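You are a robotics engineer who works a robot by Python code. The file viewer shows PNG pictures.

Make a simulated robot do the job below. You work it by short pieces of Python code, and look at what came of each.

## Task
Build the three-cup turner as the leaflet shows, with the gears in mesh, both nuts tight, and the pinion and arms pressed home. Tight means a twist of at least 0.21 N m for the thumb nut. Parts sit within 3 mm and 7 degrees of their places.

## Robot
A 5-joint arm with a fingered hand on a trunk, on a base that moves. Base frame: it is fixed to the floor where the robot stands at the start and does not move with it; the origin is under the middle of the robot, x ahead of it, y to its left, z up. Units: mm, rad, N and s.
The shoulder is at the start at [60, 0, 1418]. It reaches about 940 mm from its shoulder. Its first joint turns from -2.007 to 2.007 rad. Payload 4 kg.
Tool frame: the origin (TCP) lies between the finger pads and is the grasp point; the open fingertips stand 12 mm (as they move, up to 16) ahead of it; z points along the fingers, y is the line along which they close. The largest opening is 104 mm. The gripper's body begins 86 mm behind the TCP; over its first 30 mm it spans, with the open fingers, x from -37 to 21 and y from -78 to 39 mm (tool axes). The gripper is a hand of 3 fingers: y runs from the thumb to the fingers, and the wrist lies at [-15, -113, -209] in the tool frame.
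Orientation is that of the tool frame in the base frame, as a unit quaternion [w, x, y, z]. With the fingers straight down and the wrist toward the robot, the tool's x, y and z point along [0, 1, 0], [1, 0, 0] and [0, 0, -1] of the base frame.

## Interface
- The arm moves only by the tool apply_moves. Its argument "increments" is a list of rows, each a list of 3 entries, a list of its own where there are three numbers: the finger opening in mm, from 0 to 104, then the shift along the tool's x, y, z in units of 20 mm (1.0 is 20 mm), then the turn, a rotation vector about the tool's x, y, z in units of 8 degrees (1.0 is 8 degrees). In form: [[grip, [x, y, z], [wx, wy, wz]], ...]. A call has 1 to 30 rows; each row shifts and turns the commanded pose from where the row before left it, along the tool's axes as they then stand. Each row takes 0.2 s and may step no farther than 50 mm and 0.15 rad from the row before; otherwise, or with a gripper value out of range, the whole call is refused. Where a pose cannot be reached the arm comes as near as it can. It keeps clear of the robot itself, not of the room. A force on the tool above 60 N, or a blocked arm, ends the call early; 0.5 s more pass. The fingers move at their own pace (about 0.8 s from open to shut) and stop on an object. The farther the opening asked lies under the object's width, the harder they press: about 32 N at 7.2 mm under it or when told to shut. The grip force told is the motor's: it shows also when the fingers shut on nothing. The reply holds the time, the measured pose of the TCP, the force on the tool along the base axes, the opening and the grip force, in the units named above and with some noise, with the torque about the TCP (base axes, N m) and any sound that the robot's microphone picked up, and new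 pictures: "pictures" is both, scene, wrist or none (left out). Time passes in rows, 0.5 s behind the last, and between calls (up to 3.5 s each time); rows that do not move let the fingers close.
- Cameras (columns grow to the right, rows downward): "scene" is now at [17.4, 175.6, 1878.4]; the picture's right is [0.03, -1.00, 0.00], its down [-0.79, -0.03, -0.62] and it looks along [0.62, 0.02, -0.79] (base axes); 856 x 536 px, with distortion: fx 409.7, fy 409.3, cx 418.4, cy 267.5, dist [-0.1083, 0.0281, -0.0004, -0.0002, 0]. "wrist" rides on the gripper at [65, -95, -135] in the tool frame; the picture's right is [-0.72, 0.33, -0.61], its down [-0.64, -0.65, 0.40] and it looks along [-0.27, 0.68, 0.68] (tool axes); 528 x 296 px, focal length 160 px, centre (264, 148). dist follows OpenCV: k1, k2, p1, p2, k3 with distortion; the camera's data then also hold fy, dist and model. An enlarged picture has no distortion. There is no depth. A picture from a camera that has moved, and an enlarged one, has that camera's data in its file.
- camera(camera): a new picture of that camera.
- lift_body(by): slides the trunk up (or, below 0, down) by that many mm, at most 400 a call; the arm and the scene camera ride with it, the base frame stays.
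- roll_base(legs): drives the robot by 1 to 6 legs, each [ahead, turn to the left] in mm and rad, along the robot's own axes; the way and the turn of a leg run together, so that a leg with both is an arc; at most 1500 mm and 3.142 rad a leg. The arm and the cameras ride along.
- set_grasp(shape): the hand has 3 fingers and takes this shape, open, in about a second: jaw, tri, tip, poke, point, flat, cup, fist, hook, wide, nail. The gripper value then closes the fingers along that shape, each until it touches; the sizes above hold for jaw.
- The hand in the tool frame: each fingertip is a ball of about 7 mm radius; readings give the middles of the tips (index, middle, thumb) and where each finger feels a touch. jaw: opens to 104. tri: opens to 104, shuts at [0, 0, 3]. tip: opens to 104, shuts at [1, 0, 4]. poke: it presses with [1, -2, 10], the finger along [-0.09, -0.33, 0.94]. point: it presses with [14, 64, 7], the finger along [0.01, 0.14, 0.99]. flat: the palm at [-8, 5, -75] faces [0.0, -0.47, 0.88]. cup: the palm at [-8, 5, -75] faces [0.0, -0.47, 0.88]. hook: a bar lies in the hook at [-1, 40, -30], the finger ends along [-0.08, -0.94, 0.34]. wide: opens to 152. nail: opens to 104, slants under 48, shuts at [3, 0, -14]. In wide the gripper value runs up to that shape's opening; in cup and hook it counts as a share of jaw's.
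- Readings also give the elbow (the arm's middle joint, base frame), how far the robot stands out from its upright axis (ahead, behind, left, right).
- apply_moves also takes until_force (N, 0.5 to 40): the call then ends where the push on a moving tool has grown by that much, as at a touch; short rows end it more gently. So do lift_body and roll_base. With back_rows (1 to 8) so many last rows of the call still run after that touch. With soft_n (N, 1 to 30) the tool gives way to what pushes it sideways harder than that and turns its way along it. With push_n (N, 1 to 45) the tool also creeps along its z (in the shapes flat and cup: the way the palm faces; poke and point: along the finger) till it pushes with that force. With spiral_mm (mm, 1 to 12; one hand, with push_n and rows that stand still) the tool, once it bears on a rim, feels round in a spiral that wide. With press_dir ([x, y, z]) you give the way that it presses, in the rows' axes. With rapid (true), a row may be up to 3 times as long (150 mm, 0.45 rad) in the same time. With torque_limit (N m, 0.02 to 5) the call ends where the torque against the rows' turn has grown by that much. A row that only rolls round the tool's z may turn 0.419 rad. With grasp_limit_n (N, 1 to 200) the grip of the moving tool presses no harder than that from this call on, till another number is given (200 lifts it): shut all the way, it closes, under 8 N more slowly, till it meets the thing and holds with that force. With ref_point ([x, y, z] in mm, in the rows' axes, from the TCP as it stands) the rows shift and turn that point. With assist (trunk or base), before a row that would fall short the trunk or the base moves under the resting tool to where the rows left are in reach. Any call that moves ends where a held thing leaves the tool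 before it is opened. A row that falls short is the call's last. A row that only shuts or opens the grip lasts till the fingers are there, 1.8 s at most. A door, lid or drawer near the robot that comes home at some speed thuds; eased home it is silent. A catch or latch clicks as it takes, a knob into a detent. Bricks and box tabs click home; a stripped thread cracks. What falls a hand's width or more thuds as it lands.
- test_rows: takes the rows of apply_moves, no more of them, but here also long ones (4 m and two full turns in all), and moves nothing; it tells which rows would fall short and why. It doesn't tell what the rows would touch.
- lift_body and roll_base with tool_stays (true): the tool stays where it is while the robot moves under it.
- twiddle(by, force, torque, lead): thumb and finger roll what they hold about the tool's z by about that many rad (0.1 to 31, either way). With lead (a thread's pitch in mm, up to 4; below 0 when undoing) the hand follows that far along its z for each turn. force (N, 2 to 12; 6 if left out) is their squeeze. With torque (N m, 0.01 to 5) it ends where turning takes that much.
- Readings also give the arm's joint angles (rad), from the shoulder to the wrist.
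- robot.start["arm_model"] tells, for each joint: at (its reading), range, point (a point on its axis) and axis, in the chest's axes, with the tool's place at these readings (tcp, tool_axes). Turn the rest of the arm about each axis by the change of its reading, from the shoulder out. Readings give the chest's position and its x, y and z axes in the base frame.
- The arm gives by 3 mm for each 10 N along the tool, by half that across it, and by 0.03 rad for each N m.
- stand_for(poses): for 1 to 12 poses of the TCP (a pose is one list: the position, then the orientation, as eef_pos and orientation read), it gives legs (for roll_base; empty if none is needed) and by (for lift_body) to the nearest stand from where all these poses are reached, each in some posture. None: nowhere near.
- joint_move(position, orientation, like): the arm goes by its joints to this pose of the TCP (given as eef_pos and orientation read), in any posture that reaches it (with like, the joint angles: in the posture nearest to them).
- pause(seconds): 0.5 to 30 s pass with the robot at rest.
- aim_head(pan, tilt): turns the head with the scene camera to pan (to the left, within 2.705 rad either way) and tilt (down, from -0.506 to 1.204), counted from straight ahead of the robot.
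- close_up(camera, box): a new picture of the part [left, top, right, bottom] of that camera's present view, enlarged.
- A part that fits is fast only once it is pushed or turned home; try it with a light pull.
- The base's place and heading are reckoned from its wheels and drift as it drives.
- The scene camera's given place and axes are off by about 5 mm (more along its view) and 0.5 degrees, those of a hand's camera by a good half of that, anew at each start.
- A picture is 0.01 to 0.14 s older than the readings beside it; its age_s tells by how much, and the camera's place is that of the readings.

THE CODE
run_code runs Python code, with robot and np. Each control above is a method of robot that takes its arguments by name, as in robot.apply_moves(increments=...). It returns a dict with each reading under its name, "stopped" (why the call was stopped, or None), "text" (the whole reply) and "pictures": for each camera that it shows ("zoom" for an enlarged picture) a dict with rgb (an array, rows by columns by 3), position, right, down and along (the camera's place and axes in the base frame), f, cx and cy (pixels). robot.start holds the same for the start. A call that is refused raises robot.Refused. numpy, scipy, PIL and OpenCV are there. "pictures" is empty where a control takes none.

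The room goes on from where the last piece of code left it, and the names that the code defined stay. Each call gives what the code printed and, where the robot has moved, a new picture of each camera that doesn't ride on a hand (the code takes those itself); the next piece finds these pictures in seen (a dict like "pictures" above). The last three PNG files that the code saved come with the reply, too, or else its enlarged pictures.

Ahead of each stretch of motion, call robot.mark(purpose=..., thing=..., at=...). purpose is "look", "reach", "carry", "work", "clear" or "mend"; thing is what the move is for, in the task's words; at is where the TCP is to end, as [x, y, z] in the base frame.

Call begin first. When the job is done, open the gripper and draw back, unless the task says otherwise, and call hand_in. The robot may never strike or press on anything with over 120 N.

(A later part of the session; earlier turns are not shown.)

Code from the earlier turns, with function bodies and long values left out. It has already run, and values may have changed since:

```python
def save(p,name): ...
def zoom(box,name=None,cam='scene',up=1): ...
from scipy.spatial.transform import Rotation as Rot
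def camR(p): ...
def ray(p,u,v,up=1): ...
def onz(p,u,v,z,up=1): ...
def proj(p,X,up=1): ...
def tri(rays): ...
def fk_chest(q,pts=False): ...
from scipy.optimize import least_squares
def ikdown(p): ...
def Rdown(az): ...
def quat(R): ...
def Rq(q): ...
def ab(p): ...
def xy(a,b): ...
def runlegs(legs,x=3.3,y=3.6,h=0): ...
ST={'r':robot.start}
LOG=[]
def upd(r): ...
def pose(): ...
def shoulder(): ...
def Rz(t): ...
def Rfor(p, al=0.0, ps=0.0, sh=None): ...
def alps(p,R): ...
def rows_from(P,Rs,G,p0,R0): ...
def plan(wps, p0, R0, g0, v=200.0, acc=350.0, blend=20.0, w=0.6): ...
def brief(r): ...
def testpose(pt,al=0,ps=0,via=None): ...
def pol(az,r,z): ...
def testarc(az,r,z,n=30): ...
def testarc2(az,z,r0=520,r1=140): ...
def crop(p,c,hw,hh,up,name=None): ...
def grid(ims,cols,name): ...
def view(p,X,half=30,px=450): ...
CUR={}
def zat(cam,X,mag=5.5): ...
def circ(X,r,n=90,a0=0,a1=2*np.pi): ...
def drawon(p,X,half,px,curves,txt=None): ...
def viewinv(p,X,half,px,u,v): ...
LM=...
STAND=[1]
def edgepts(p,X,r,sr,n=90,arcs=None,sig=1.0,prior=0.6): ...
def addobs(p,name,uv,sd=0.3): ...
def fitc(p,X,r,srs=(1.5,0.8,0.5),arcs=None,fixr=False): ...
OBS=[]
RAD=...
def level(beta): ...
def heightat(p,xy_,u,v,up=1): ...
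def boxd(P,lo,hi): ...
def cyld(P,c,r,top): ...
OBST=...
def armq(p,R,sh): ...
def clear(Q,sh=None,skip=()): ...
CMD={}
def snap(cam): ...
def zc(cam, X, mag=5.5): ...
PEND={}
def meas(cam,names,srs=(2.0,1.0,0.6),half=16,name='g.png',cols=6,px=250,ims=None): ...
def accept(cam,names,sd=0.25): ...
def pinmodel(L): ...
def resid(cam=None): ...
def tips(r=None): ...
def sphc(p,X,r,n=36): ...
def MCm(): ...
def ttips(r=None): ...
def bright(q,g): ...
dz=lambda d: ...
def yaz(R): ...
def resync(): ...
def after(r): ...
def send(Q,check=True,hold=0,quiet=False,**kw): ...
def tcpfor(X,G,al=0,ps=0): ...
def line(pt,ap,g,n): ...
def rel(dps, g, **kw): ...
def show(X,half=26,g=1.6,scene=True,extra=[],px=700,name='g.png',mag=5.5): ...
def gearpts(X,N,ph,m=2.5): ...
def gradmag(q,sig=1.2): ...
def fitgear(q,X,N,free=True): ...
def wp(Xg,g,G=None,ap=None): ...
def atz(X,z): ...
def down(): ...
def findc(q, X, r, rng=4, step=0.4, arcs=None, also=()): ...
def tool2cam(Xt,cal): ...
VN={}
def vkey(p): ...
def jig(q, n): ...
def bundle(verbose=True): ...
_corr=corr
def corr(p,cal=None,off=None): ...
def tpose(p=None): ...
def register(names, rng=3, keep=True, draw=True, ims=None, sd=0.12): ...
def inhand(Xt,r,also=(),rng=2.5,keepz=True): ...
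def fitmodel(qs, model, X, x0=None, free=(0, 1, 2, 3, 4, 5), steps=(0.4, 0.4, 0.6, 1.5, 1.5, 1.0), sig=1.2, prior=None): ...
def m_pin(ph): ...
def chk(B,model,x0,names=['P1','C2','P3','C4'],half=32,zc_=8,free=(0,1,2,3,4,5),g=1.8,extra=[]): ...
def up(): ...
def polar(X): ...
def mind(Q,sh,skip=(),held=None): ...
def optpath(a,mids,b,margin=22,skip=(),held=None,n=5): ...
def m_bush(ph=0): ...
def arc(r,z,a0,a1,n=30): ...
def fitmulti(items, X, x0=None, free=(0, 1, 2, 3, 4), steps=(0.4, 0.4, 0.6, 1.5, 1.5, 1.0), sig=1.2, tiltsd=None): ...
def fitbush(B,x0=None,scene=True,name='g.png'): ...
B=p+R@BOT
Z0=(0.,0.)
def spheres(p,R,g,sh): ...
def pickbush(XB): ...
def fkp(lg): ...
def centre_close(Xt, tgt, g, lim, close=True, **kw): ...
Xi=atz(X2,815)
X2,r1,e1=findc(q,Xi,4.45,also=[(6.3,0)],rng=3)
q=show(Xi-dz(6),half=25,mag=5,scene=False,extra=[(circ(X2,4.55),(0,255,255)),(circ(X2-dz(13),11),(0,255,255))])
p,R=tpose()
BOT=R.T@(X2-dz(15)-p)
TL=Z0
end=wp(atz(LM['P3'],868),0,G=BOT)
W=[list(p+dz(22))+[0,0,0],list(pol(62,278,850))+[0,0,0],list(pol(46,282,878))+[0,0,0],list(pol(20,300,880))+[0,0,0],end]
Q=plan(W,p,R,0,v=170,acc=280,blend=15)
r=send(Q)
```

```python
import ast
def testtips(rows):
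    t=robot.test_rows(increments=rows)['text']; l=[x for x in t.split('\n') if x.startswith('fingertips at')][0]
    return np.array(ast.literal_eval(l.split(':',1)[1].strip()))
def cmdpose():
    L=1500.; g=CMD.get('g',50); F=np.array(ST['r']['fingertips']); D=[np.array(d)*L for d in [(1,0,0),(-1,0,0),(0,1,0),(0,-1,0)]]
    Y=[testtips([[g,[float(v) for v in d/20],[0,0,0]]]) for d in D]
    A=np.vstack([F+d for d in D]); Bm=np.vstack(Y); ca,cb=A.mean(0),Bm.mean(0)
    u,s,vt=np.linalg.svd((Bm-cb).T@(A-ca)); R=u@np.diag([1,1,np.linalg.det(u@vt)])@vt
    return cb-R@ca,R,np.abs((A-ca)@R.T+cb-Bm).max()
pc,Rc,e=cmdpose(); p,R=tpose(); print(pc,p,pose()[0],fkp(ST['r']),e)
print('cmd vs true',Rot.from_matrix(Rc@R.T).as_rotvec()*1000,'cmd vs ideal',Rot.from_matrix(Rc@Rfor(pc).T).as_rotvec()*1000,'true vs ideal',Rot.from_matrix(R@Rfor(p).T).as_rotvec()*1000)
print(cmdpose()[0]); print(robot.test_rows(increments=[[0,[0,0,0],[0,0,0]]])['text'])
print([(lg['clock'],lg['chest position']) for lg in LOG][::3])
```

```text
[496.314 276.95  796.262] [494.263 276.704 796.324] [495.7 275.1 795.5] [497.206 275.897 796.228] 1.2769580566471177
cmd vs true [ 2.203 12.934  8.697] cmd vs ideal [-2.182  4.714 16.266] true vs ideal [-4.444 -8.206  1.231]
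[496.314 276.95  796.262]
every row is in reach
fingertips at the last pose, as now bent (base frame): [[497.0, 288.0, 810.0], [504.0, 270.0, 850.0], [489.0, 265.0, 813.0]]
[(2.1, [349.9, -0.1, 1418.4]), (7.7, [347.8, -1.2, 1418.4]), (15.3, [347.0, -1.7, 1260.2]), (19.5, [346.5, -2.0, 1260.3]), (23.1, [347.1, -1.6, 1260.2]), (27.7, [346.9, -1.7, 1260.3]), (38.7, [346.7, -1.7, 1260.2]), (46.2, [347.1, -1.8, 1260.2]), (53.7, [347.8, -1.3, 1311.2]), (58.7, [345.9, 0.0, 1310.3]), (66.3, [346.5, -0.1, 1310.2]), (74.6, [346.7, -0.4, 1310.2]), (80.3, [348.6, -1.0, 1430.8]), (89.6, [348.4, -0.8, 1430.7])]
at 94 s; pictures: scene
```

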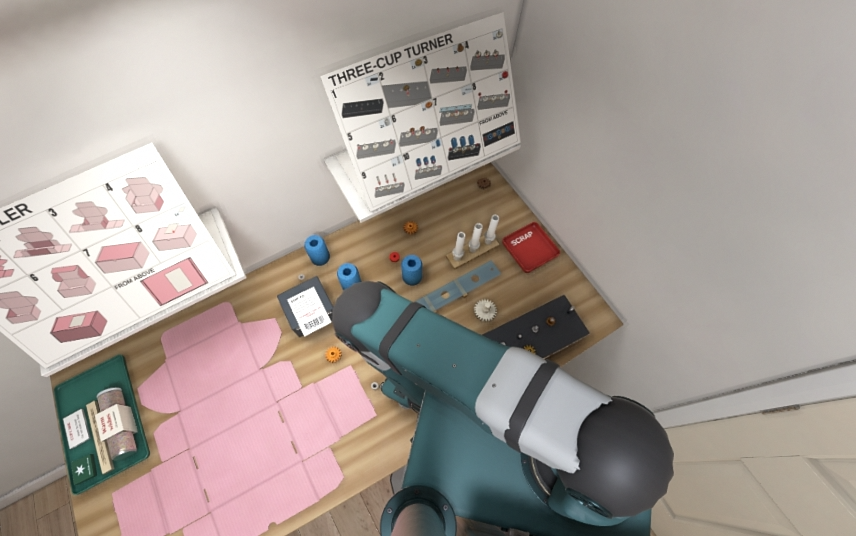

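```python
CH={1:np.array([347.3,-1.0])}
def shoulder():
    r=ST['r']; A=np.array(r['chest axes']); c=np.array(r['chest position'],float)
    if STAND[0] in CH: c[:2]=CH[STAND[0]]
    return c+A.T@np.array([60.,0,0])
def sync():
    pc,Rc,e=cmdpose(); CMD['pc']=pc; CMD['Rc']=Rc; return pc,Rc
def run(K,check=True,**kw):
    # K: rows of (x,y,z,al,ps,grip) for the commanded pose
    K=np.array(K,float); Rs=[Rfor(k[:3],k[3],k[4]) for k in K]; rows=rows_from(K[:,:3],Rs,K[:,5],CMD['pc'],CMD['Rc'])
    for i in range(1,len(K)):
        if np.all(K[i,:5]==K[i-1,:5]): rows[i][1]=[0,0,0]; rows[i][2]=[0,0,0]
    if check:
        t=robot.test_rows(increments=rows)['text'].split('\n')[0]
        if not t.startswith('every'): print('TEST:',t); raise RuntimeError('not in reach')
    r=upd(robot.apply_moves(increments=rows,**kw)); CMD['g']=K[-1,5]; after(r); p,R=tpose(); CMD['p']=p; CMD['R']=R; brief(r)
    print('   seen',p.round(2),'fk',fkp(r).round(2),'cmd',K[-1,:3].round(2),'tilt',(Rot.from_matrix(R@Rs[-1].T).as_rotvec()*1000).round(1))
    return r
def go(W,g0=None,v=170,acc=280,blend=15,w=0.6,local=False,tail=[],dry=False,**kw):
    pc,Rc=sync(); W=np.array(W,float)
    if local: W[:,:3]+=pc-tpose()[0]
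    Q=plan([list(k) for k in W],pc,Rc,CMD['g'] if g0 is None else g0,v=v,acc=acc,blend=blend,w=w); print(len(Q),clear(Q))
    if dry: return Q
    for g in tail: Q=np.vstack([Q,np.r_[Q[-1,:5],g]])
    assert len(Q)<=30
    return run(Q,**kw)
def rel(dps,g,ap=None,check=False,**kw):
    pc,Rc=sync(); ap=TL if ap is None else ap; gs=g if np.ndim(g) else [g]*len(dps); P=pc+np.cumsum(np.array(dps,float),axis=0)
    if not np.any(dps):
        r=upd(robot.apply_moves(increments=[[float(x),[0,0,0],[0,0,0]] for x in gs],**kw)); CMD['g']=gs[-1]; after(r); CMD['p'],CMD['R']=tpose(); brief(r); return r
    return run([list(x)+list(ap)+[gg] for x,gg in zip(P,gs)],check=check,**kw)
W=[list(p+dz(22))+[0,0,0],list(pol(62,280,850))+[0,0,0],list(pol(46,288,880))+[0,0,0],list(pol(20,305,882))+[0,0,0],end]
r=go(W)
def fitbush(B,x0=None,scene=True,name='g.png',pin=None):
    p,R=tpose(); ya=yaz(R); qw=corr(zc('wrist',B+dz(8),6))
    mw=lambda ph:np.vstack([arc(4.5,15,0,350,40),arc(6.25,15,ya+30,ya+170,20),arc(6.35,15,ya-130,ya-50,12),arc(11,2,ya+50,ya+160,35),arc(11,0,ya+100,ya+150,15)])
    ms=lambda ph:np.vstack([arc(11,2,ya+40,ya+90,25),arc(11,0,ya+90,ya+130,15)])
    items=[(qw,mw)]; snap('scene'); qs=corr(zc('scene',B+dz(8),7))
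    if scene: items.append((qs,ms))
    x,P,s=fitmulti(items,B,x0,tiltsd=3,free=(0,1,2,3,4) if scene else (0,1,3,4)); print('bush',x.round(2),round(s,2),'bottom',(B+x[:3]).round(2),'in tool',(R.T@(B+x[:3]-p)).round(2))
    if not scene: P.append(B+x[:3]+ms(0))
    grid([drawon(bright(v,2.0),B+dz(8),22,700,[(PP,(0,255,0))]+([(circ(LM[pin],4),(255,0,255))] if pin else [])) for v,PP in zip((qw,qs),P)],2,name); return B+x[:3],x
register(['P1','P2','C2','P4','C4','big1']); p,R=tpose(); B=p+R@BOT; print(p,B)
B1,x=fitbush(B,scene=False,name='l1.png'); B2,x=fitbush(B); print(LM['P3'])
```

```text
15 ({'table': (32.2, 0, 15), 'big2': (26.4, 4, 0), 'P0': (15.7, 7, 20), 'pinion': (18.5, 14, 20)}, 382, 456)
{'clock': 98.3, 'eef_pos': [712.0, 3.0, 863.5], 'contact_force': [0.5, 0.1, 0.4], 'ft_torque': [0.01, 0.02, 0.01], 'opening': 9.1, 'gripper_force': 9.8, 'fingertips': [[2.3, 10.9, -14.4], [-9.8, -2.1, -58.0], [2.7, -13.6, -16.0]], 'joint angles': [0.033, 1.557, 0.0, 2.121, 0.0, -1.18, -0.005], 'chest position': [348.5, -0.9, 1430.7], 'stopped': None}
  > touch: [[2.5, 6.2, -11.5], -, [1.4, -8.2, -12.9]]
  > joints allow a turn about the tool's z of: [0.0, 0.0]
   seen [711.42   2.7  864.3 ] fk [712.42   3.44 864.59] cmd [710.04   5.42 864.3 ] tilt [-4.9  0.4 -0.7]
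  P1 [0.27 0.23] r 3.97 e 0.02 
  P2 [0.29 0.25] r 3.97 e 0.03 
  C2 [0.32 0.22] r 8.02 e 0.02 
  P4 [-2.34  2.71] r 3.93 e 0.14 
  C4 [0.52 0.12] r 8.06 e 0.04 
  big1 [0.61 0.29] r 7.39 e 0.08 REJECT
  jig [-0.35 -0.13  0.35 -1.04  0.35  0.8 ] max res 2.01
[711.079   2.539 864.672] [709.882   5.376 868.356]
bush [ 0.29  0.07  0.   -0.1   0.51  0.  ] 1.05 bottom [710.17   5.44 868.36] in tool [ 2.85 -0.99 -3.7 ]
bush [ 0.2  -0.16 -1.19  1.34  3.1   0.  ] 1.95 bottom [710.08   5.22 867.17] in tool [ 2.63 -1.07 -2.51]
[708.846   8.232 861.037]
at 98 s; pictures: scene, reg.png, l1.png, g.png
```

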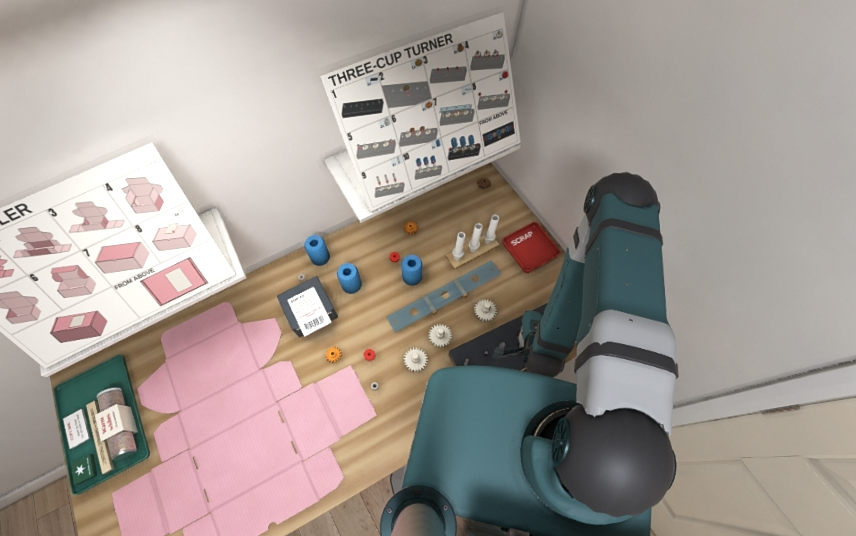

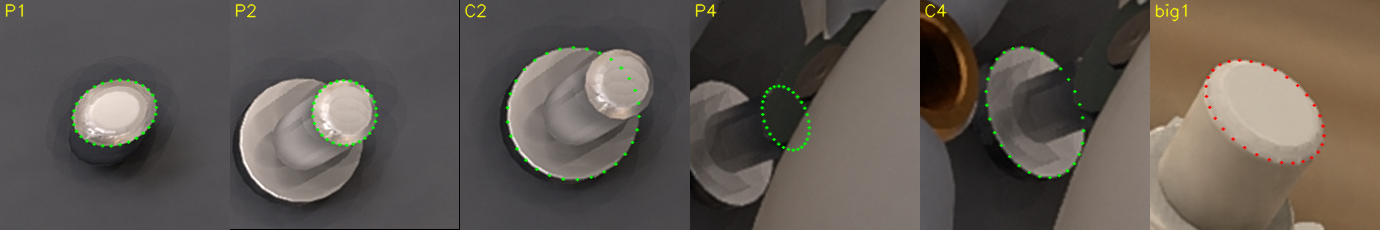

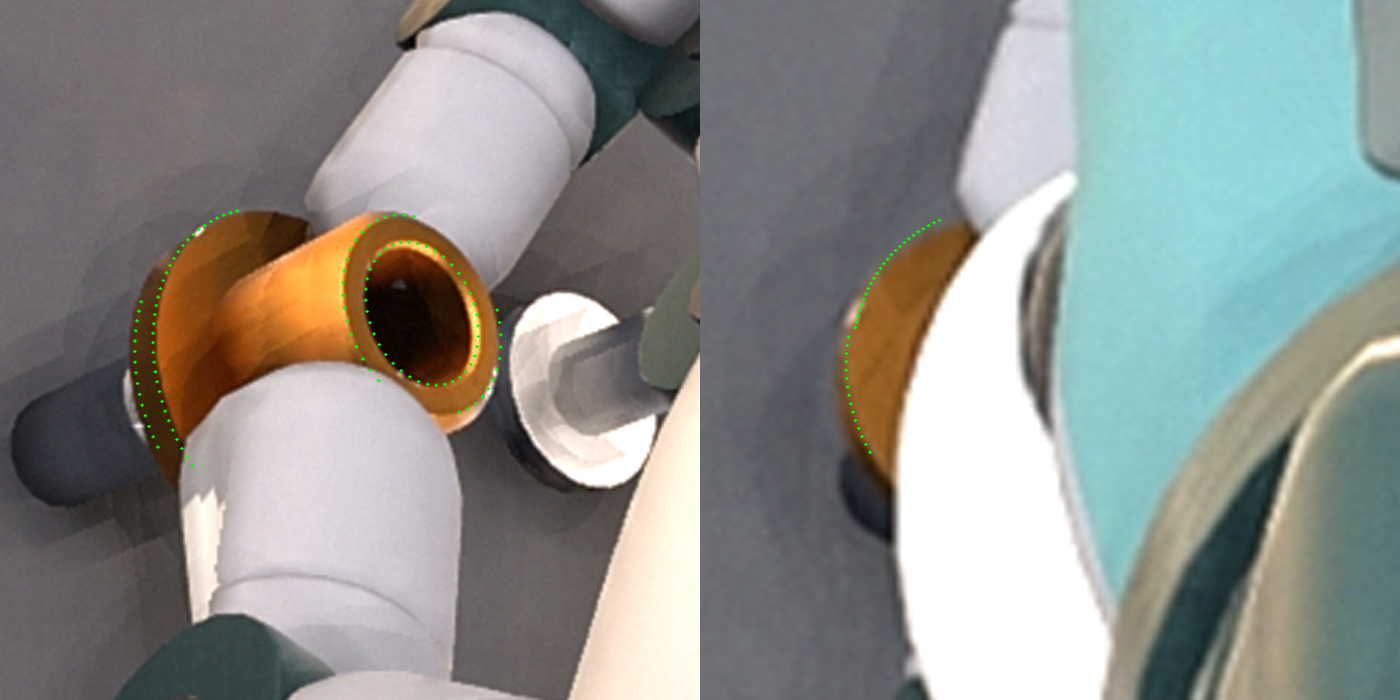

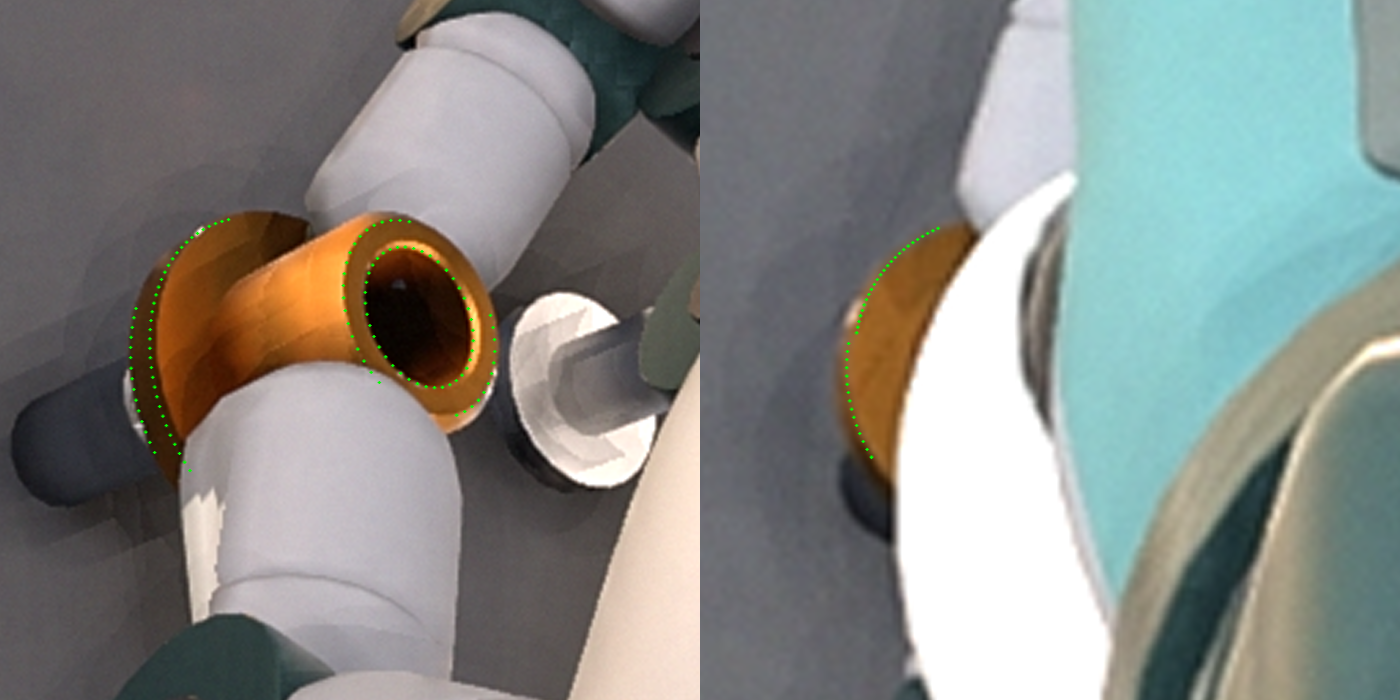

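```python
OBS[:]=[o for o in OBS if not(o[1]=='P4' and vkey(o[0])==vkey(CUR['wrist']))]
def register(names,rng=3.2,keep=True,draw=False,ims=None,sd=0.12,quiet=True):
    w=CUR['wrist']; VN.pop(vkey(w),None); ob=[]; ims=[] if ims is None else ims
    for k in names:
        z=zc('wrist',LM[k])
        if z is None: continue
        q=corr(z); X,r_,e=findc(q,LM[k],RAD[k],rng=rng); ok=abs(r_-RAD[k])<0.3 and e<0.12
        if not quiet: print(' ',k,(X-LM[k])[:2].round(2),'r %.2f e %.2f'%(r_,e),'' if ok else 'REJECT')
        ims.append(drawon(q,LM[k],14,230,[(circ(X,r_,30),(0,255,0) if ok else (255,0,0))],k))
        if ok: ob.append((z,k,proj(q,X),_corr(z)))
    def f(n):
        r=[n/np.array([1,1,1,2.5,2.5,2.5])]
        for z,k,uv,q0 in ob:
            q=jig(q0,n); r.append((proj(q,LM[k])-uv)*np.dot(LM[k]-q['position'],q['along'])/q['f']/sd*np.dot(ray(q,*uv)[1],q['along']))
        return np.concatenate(r)
    while True:
        s=least_squares(f,np.zeros(6),loss='soft_l1',f_scale=2); e=np.linalg.norm(s.fun[6:].reshape(-1,2),axis=1)*sd
        if len(ob)>2 and e.max()>0.45: print('  drop',ob[e.argmax()][1]); ob.pop(e.argmax())
        else: break
    VN[vkey(w)]=s.x; print('  jig',s.x.round(2),[o[1] for o in ob],'max res',e.max().round(2) if ob else None)
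    if keep and len(ob)>2:
        for z,k,uv,q0 in ob: addobs(z,k,uv,0.2)
    CMD['p'],CMD['R']=tpose()
    if draw and ims: grid(ims,6,'reg.png')
    return ims
p,R=tpose(); BOT=R.T@((B1+B2)/2-p); d=LM['P3']-(B1+B2)/2
r=rel([[d[0]/2,d[1]/2,-1.5]]*2,0)
REG=['P1','P2','C2','C4']; register(REG); p,R=tpose(); B=p+R@BOT; print(B,LM['P3']-B)
```

```text
{'clock': 99.0, 'eef_pos': [710.5, 7.4, 860.1], 'contact_force': [-0.8, -0.7, -0.3], 'ft_torque': [-0.01, 0.02, 0.04], 'opening': 9.4, 'gripper_force': 10.4, 'fingertips': [[2.3, 10.9, -14.4], [-9.8, -2.1, -58.0], [2.7, -13.6, -16.0]], 'joint angles': [0.023, 1.569, 0.0, 2.11, 0.0, -1.182, -0.003], 'chest position': [348.5, -0.9, 1430.7], 'stopped': None}
  > touch: [[1.6, 5.9, -12.2], -, [3.4, -7.8, -14.2]]
  > joints allow a turn about the tool's z of: [0.0, 0.0]
   seen [709.87   7.48 861.3 ] fk [711.85   6.6  860.79] cmd [708.77   8.36 861.37] tilt [-3.1  2.2 -1.4]
  jig [ 0.08 -1.49 -0.66  0.17  0.08  0.83] ['P1', 'P2', 'C2', 'C4'] max res 0.02
[708.992   8.747 863.739] [-0.147 -0.515 -2.702]
at 99 s; pictures: scene, 601_zoom.png, 602_zoom.png, 603_zoom.png
```

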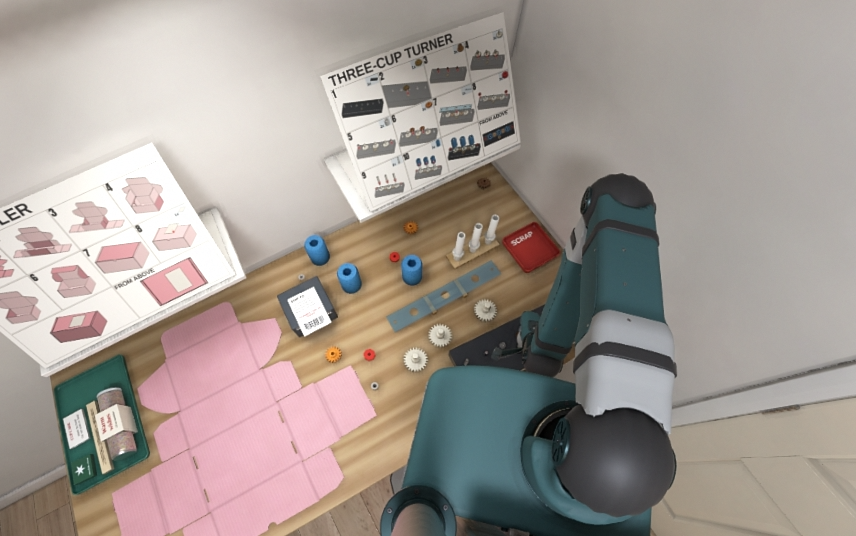

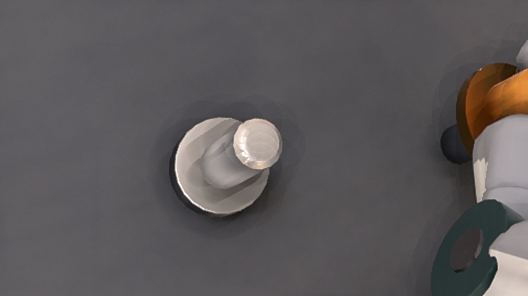

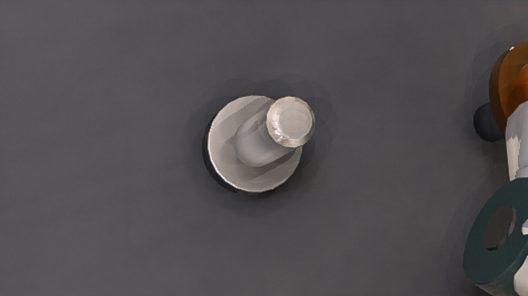

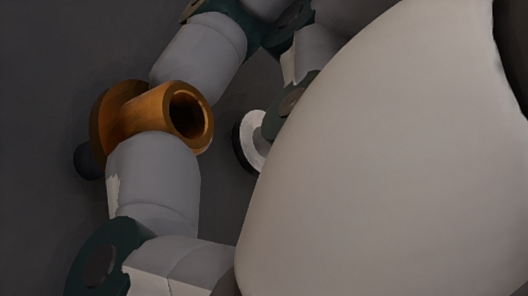

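```python
r=rel([[-0.1,-0.3,-1.5]]+[[0,0,-1.5]]*9+[[0,0,-1]]*4,0,until_force=6)
register(REG); p,R=tpose(); B=p+R@BOT; print(B,LM['P3']-B)
B1,x=fitbush(B,scene=False)
```

```text
{'clock': 100.7, 'eef_pos': [709.3, 6.6, 856.9], 'contact_force': [-0.2, -0.1, 0.0], 'ft_torque': [-0.02, -0.01, 0.01], 'opening': 9.9, 'gripper_force': 10.4, 'fingertips': [[2.9, 10.6, -15.2], [-9.8, -2.1, -58.0], [2.7, -13.6, -16.0]], 'joint angles': [0.023, 1.583, 0.0, 2.098, 0.0, -1.183, -0.003], 'chest position': [348.4, -1.0, 1430.7], 'stopped': "stopped in row 6: the force on the tool changed by as much as was asked; the commanded pose now lies on the row's line, as far along as the tool got"}
  > touch: [[3.1, 6.2, -13.5], -, [3.2, -8.3, -15.1]]
  > joints allow a turn about the tool's z of: [0.0, 0.0]
  > stopped in row 6: the force on the tool changed by as much as was asked; the commanded pose now lies on the row's line, as far along as the tool got
   seen [709.4    7.18 857.7 ] fk [710.46   6.53 856.3 ] cmd [708.69   8.03 842.37] tilt [-3.2  0.2  1.9]
  jig [-0.28 -1.29 -1.49  0.68  0.75 -1.87] ['P1', 'P2', 'C2', 'C4'] max res 0.06
[708.089   8.713 859.306] [ 0.757 -0.481  1.731]
bush [ 0.19 -0.11  0.    1.6   2.3   0.  ] 1.08 bottom [708.28   8.6  859.31] in tool [ 2.63 -0.84 -3.11]
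at 101 s; pictures: scene, g.png
```

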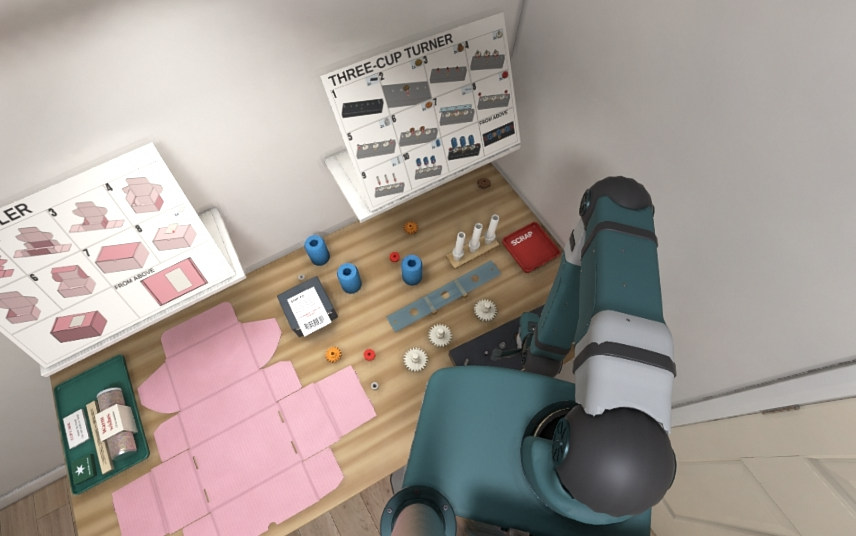

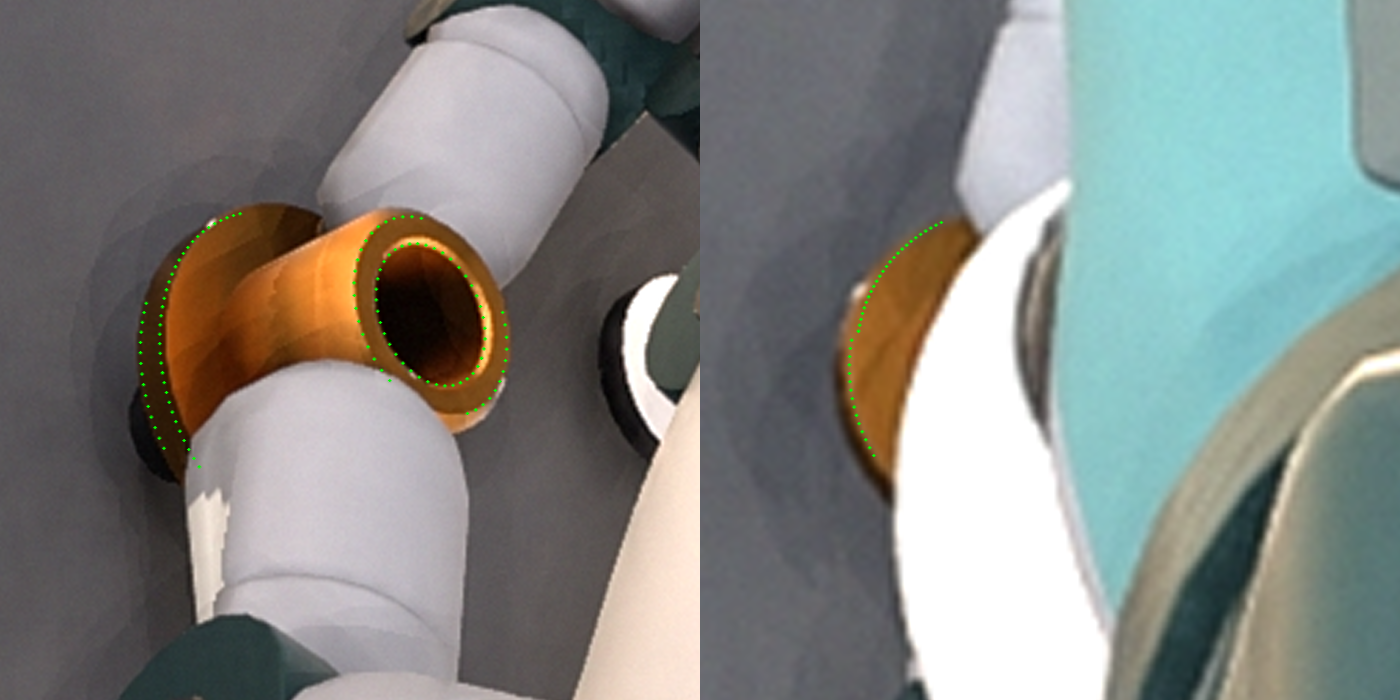

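```python
r=rel([[0.8,-0.8,0]]+[[0,0,-1.5]]*8+[[0,0,-1]]*3,0,until_force=7)
register(REG); p,R=tpose(); B=p+R@BOT; print(B,LM['P3']-B)
B1,x=fitbush(B,scene=False)
```

```text
{'clock': 102.3, 'eef_pos': [710.8, 6.9, 854.7], 'contact_force': [0.1, -1.0, 1.9], 'ft_torque': [-0.02, 0.01, 0.02], 'opening': 10.4, 'gripper_force': 10.1, 'fingertips': [[2.9, 10.6, -15.2], [-9.8, -2.1, -58.0], [2.7, -13.6, -16.0]], 'joint angles': [0.024, 1.585, 0.0, 2.096, 0.0, -1.183, -0.005], 'chest position': [348.2, -1.0, 1430.7], 'stopped': "stopped in row 5: the force on the tool changed by as much as was asked; the commanded pose now lies on the row's line, as far along as the tool got"}
  > touch: [[2.7, 6.1, -13.6], -, [2.5, -8.0, -15.0]]
  > joints allow a turn about the tool's z of: [0.0, 0.0]
  > stopped in row 5: the force on the tool changed by as much as was asked; the commanded pose now lies on the row's line, as far along as the tool got
   seen [709.95   4.42 855.51] fk [710.22   6.12 855.64] cmd [709.37   6.97 841.43] tilt [-2.5  1.7  1.6]
  jig [-0.64  0.86 -0.11 -0.09 -0.18  1.66] ['P1', 'P2', 'C2', 'C4'] max res 0.04
[708.372   8.019 858.498] [0.474 0.213 2.539]
bush [ 0.81 -0.26  0.    1.42  0.34  0.  ] 1.08 bottom [709.18   7.76 858.5 ] in tool [ 2.5  -0.22 -3.11]
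at 102 s; pictures: scene, g.png
```

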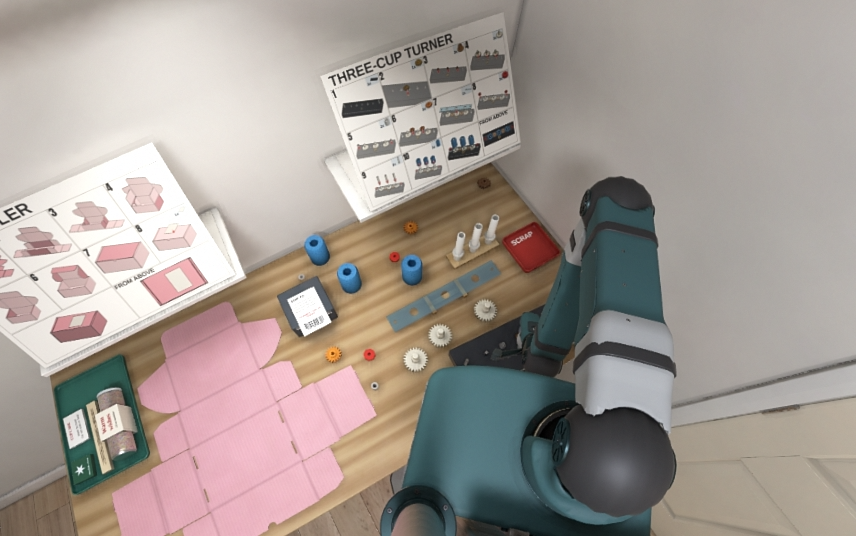

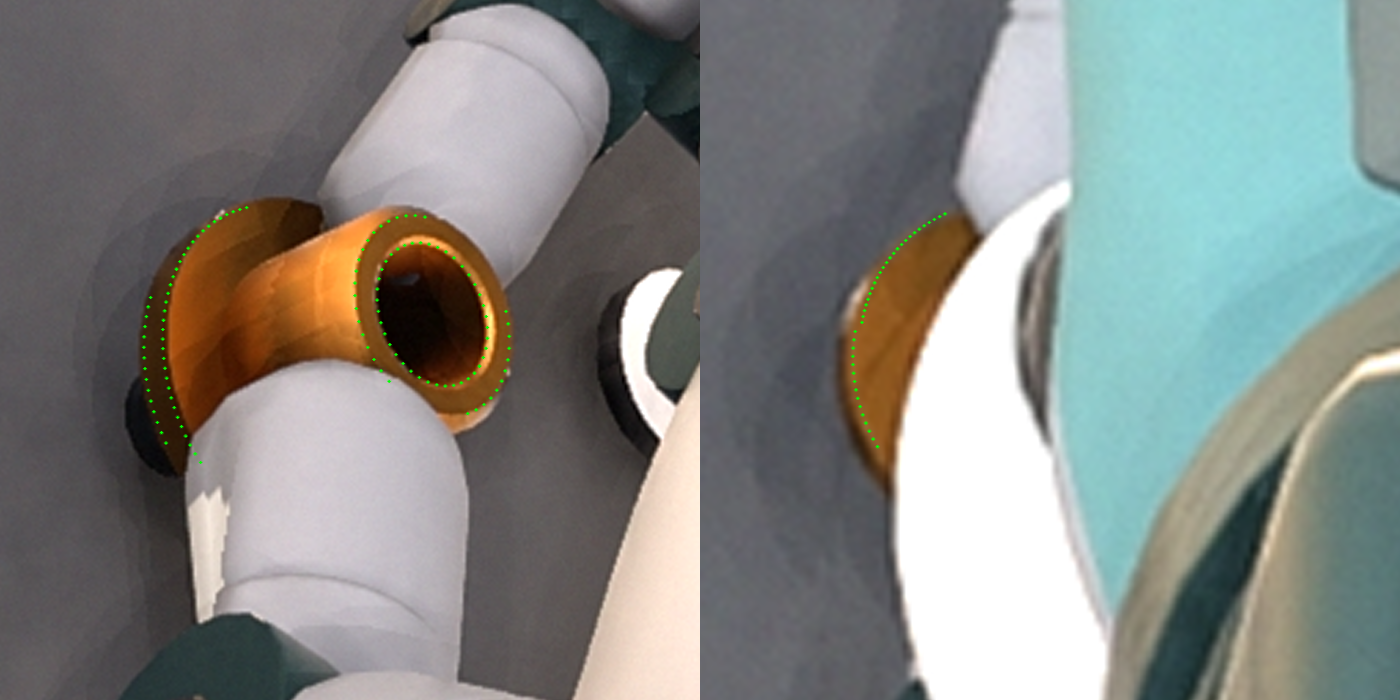

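```python
def camaz(q,X): return np.degrees(np.arctan2(q['position'][1]-X[1],q['position'][0]-X[0]))
def fitbush(B,x0=None,scene=True,name='g.png',pin=None,sarc=(60,135)):
    p,R=tpose(); ya=yaz(R); qw=corr(zc('wrist',B+dz(8),6)); snap('scene'); qs=corr(zc('scene',B+dz(8),7)); cw=camaz(qw,B); cs=camaz(qs,B)
    mw=lambda ph:np.vstack([arc(4.55,15,0,350,40),arc(6.25,15,ya+30,ya+170,20),arc(6.35,15,ya-130,ya-50,12),arc(11,2,ya+30,ya+160,40),arc(11,0,ya+80,ya+150,20)])
    def ms(ph):
        a=np.linspace(ya+sarc[0],ya+sarc[1],40); near=np.cos(np.radians(a-cs))>0
        return np.c_[11*np.cos(np.radians(a)),11*np.sin(np.radians(a)),np.where(near,0,2)]
    items=[(qw,mw)]
    if scene: items.append((qs,ms))
    x,P,s=fitmulti(items,B,x0,tiltsd=5,free=(0,1,2,3,4) if scene else (0,1,3,4)); print('bush',x.round(2),round(s,2),'bottom',(B+x[:3]).round(2),'in tool',(R.T@(B+x[:3]-p)).round(2))
    if not scene: P.append(B+x[:3]+ms(0))
    grid([drawon(bright(v,2.0),B+dz(8),18,750,[(PP,(0,255,0))]+([(circ(LM[pin],4),(255,0,255)),(circ(atz(LM[pin],847.7),4),(255,0,255))] if pin else [])) for v,PP in zip((qw,qs),P)],2,name); return B+x[:3],x
B2,x=fitbush(B,[0,0.5,1.5,0,0,0],pin='P3'); print(LM['P3'])
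```

```text
bush [-0.01  0.5   2.13  0.21 -1.43  0.  ] 1.95 bottom [708.36   8.52 860.63] in tool [ 3.24 -1.06 -5.24]
[708.846   8.232 861.037]
at 102 s; pictures: g.png
```

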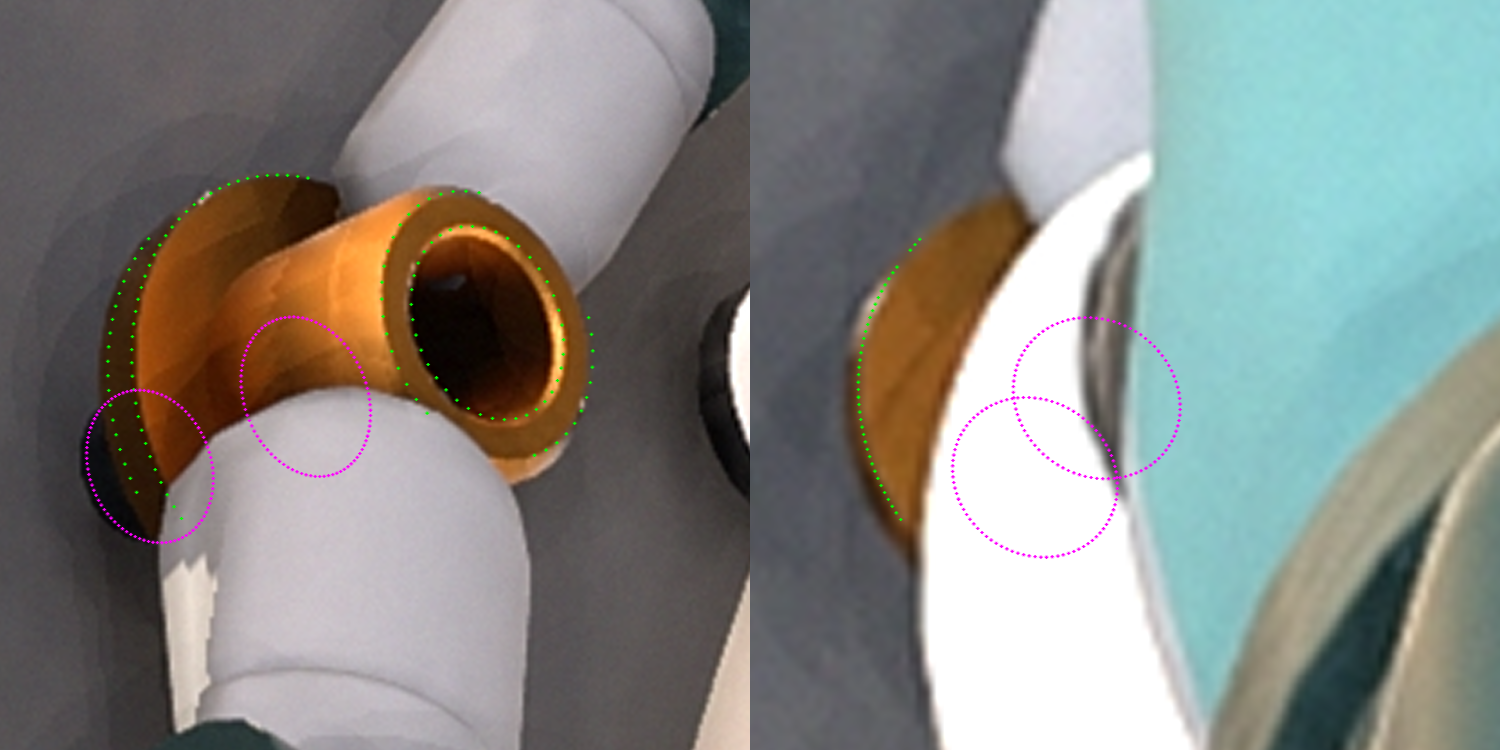

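```python
q5=corr(PEND['scene','B5'][0]); c=camaz(q5,LM['P5']); print(c)
ims=[drawon(bright(q5,2.2),atz(LM['P5'],853),18,750,[(circ(atz(LM['P5'],847.7),11),(0,255,0)),(circ(atz(LM['P5'],850),11),(0,255,255)),(circ(atz(LM['P5'],862.7),6.3),(255,0,255))])]
qs=corr(zc('scene',B+dz(8),7)); Bx=np.array([708.36,8.52,860.63])
ims.append(drawon(bright(qs,2.2),B+dz(8),18,750,[(circ(Bx,11),(0,255,0)),(circ(Bx+dz(2.3),11),(0,255,255))]))
grid(ims,2,'g.png')
meas('scene',['P1','C2','big2','big3'],srs=(1.5,0.8,0.5),name='l1.png')
```

```text
148.50639259089164
s P1 d [-0.05  0.1 ] r 3.83 e 0.07
s C2 d [ 0.09 -0.03] r 8.03 e 0.03
s big2 d [-0.02  0.11] r 6.91 e 0.09
s big3 d [ 0.2  -0.06] r 7.00 e 0.12
at 102 s; pictures: g.png, l1.png
```

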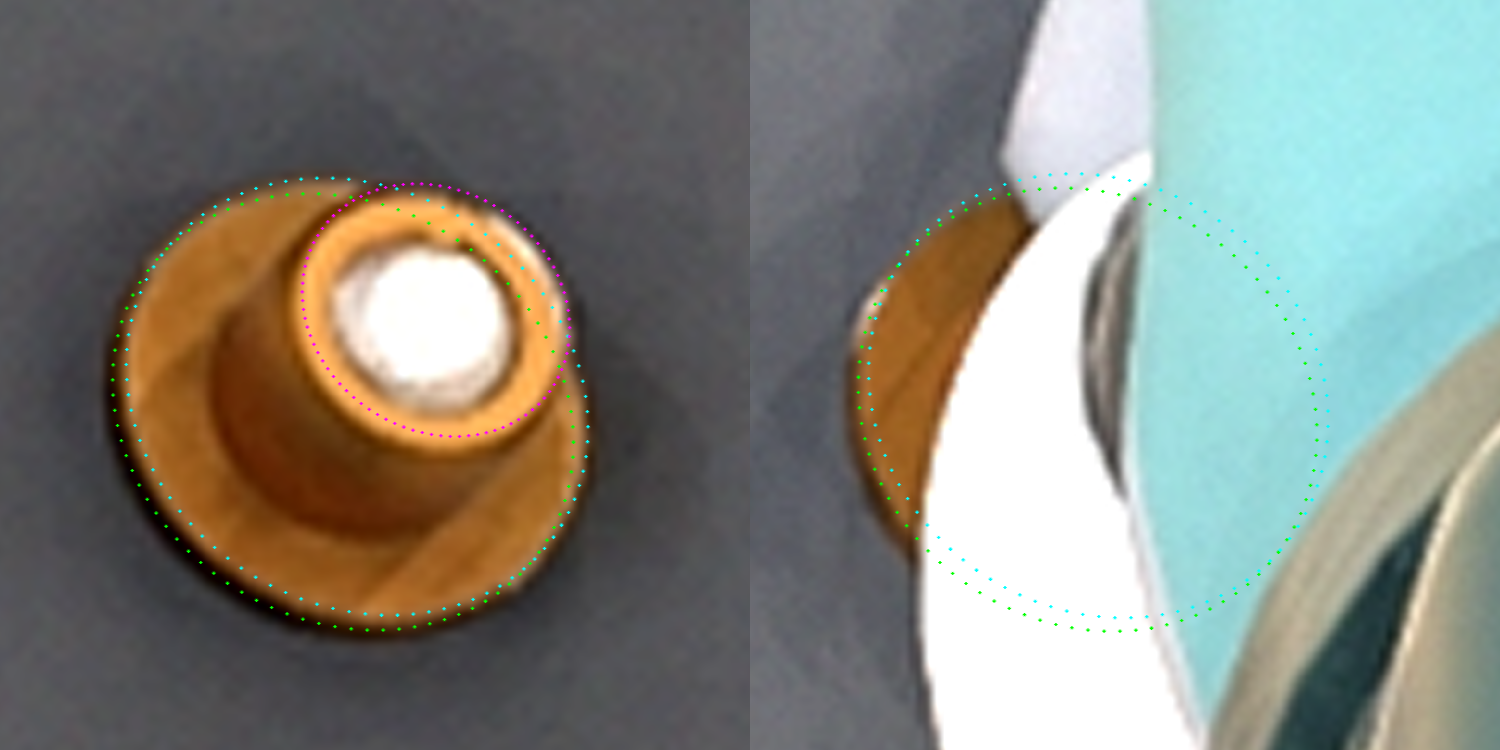

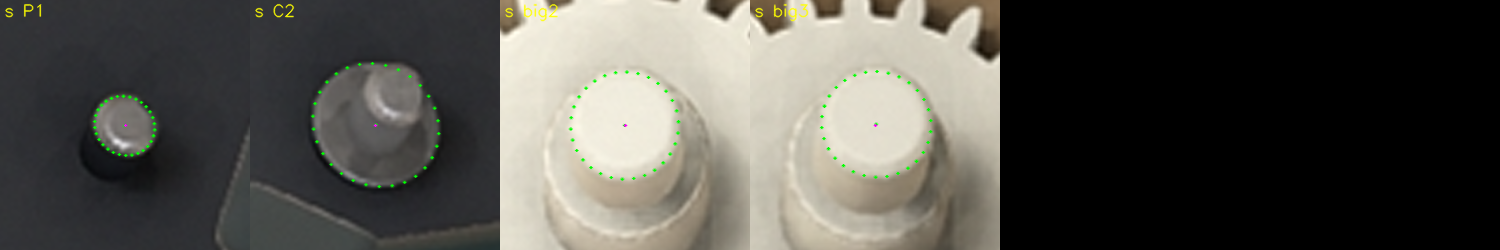

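```python
BASEZ=847.
def fitbush(B,x0=None,scene=True,name='g.png',pin=None,sarc=(60,135)):
    p,R=tpose(); ya=yaz(R); qw=corr(zc('wrist',B+dz(8),6)); snap('scene'); qs=corr(zc('scene',B+dz(8),7)); cw=camaz(qw,B); cs=camaz(qs,B)
    mw=lambda ph:np.vstack([arc(4.55,15,0,350,40),arc(6.25,15,ya+30,ya+170,20),arc(6.35,15,ya-130,ya-50,12),arc(11,3,ya+30,ya+160,40),arc(11,0,ya+80,ya+150,20)])
    ms=lambda ph:np.vstack([arc(11,3,ya+sarc[0]-20,ya+sarc[1],40),arc(11,0,max(ya+sarc[0],cs-70),ya+sarc[1],20)])
    items=[(qw,mw)]
    if scene: items.append((qs,ms))
    x,P,s=fitmulti(items,B,x0,tiltsd=5,free=(0,1,2,3,4) if scene else (0,1,3,4)); print('bush',x.round(2),round(s,2),'bottom',(B+x[:3]).round(2),'in tool',(R.T@(B+x[:3]-p)).round(2))
    if not scene: P.append(B+x[:3]+ms(0))
    grid([drawon(bright(v,2.0),B+dz(8),18,750,[(PP,(0,255,0))]+([(circ(LM[pin],4),(255,0,255)),(circ(atz(LM[pin],BASEZ),4),(255,0,255))] if pin else [])) for v,PP in zip((qw,qs),P)],2,name); return B+x[:3],x
B2,x=fitbush(B,[-0.5,1,2,0,0,0],pin='P3'); print(LM['P3'])
```

```text
bush [-1.04  1.04  1.88  2.43  1.31  0.  ] 1.95 bottom [707.33   9.06 860.38] in tool [ 3.76 -2.1  -4.99]
[708.846   8.232 861.037]
at 102 s; pictures: g.png
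```

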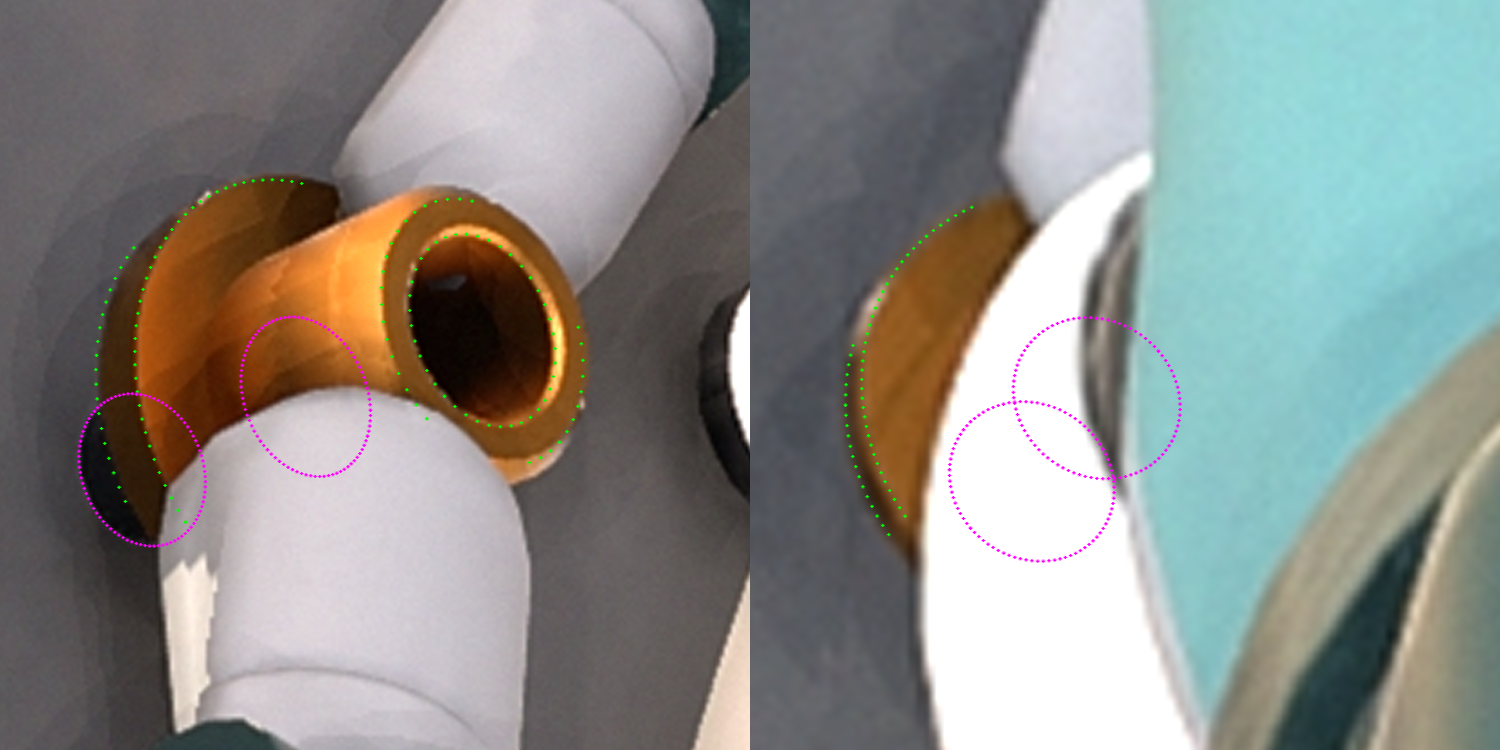

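```python
r=rel([[1.3,-0.8,0.8]],0)
r=rel([[0,0,0]]*3,0,push_n=5,spiral_mm=2.5)
register(REG); p,R=tpose(); B=p+R@np.array([3,-1.2,-5.]); print(B,LM['P3']-B)
B1,x=fitbush(B,pin='P3')
```

```text
{'clock': 102.7, 'eef_pos': [710.9, 4.0, 856.8], 'contact_force': [0.1, 0.2, 0.5], 'ft_torque': [0.03, -0.01, 0.0], 'opening': 10.0, 'gripper_force': 9.3, 'fingertips': [[2.9, 10.6, -15.2], [-9.8, -2.1, -58.0], [2.7, -13.6, -16.0]], 'joint angles': [0.03, 1.58, 0.0, 2.096, 0.0, -1.178, -0.003], 'chest position': [348.6, -1.1, 1430.7], 'stopped': None}
  > touch: [[2.6, 6.3, -13.8], -, [2.9, -7.8, -16.0]]
  > joints allow a turn about the tool's z of: [0.0, 0.0]
   seen [710.36   3.49 855.99] fk [712.33   4.28 856.5 ] cmd [710.78   6.07 855.98] tilt [-1.2  2.  -2. ]
{'clock': 121.7, 'eef_pos': [714.2, 4.8, 842.5], 'contact_force': [-0.9, 0.3, 8.5], 'ft_torque': [-0.01, -0.03, -0.03], 'opening': 9.4, 'gripper_force': 9.9, 'fingertips': [[3.3, 9.8, -13.6], [-9.8, -2.1, -58.0], [3.0, -12.7, -15.2]], 'joint angles': [0.031, 1.623, 0.0, 2.044, 0.0, -1.175, -0.003], 'chest position': [347.2, -0.6, 1431.7], 'stopped': None}
  > mean force: [0.21, -0.49, 2.99]
  > touch: [[2.8, 5.6, -10.4], -, [0.9, -7.9, -12.8]]
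  > joints allow a turn about the tool's z of: [0.0, 0.0]
  > the tool went since the first touch: [1.2, -0.8, 0.0]
  jig [ 0.24 -0.92  0.18  0.01  0.16  0.61] ['P1', 'P2', 'C2'] max res 0.04
[711.173   6.378 846.091] [-2.328  1.854 14.947]
bush [-1.39  1.26 -0.45  1.46  1.29  0.  ] 2.14 bottom [709.79   7.63 845.64] in tool [ 4.22 -2.62 -4.55]
at 122 s; pictures: scene, g.png
```

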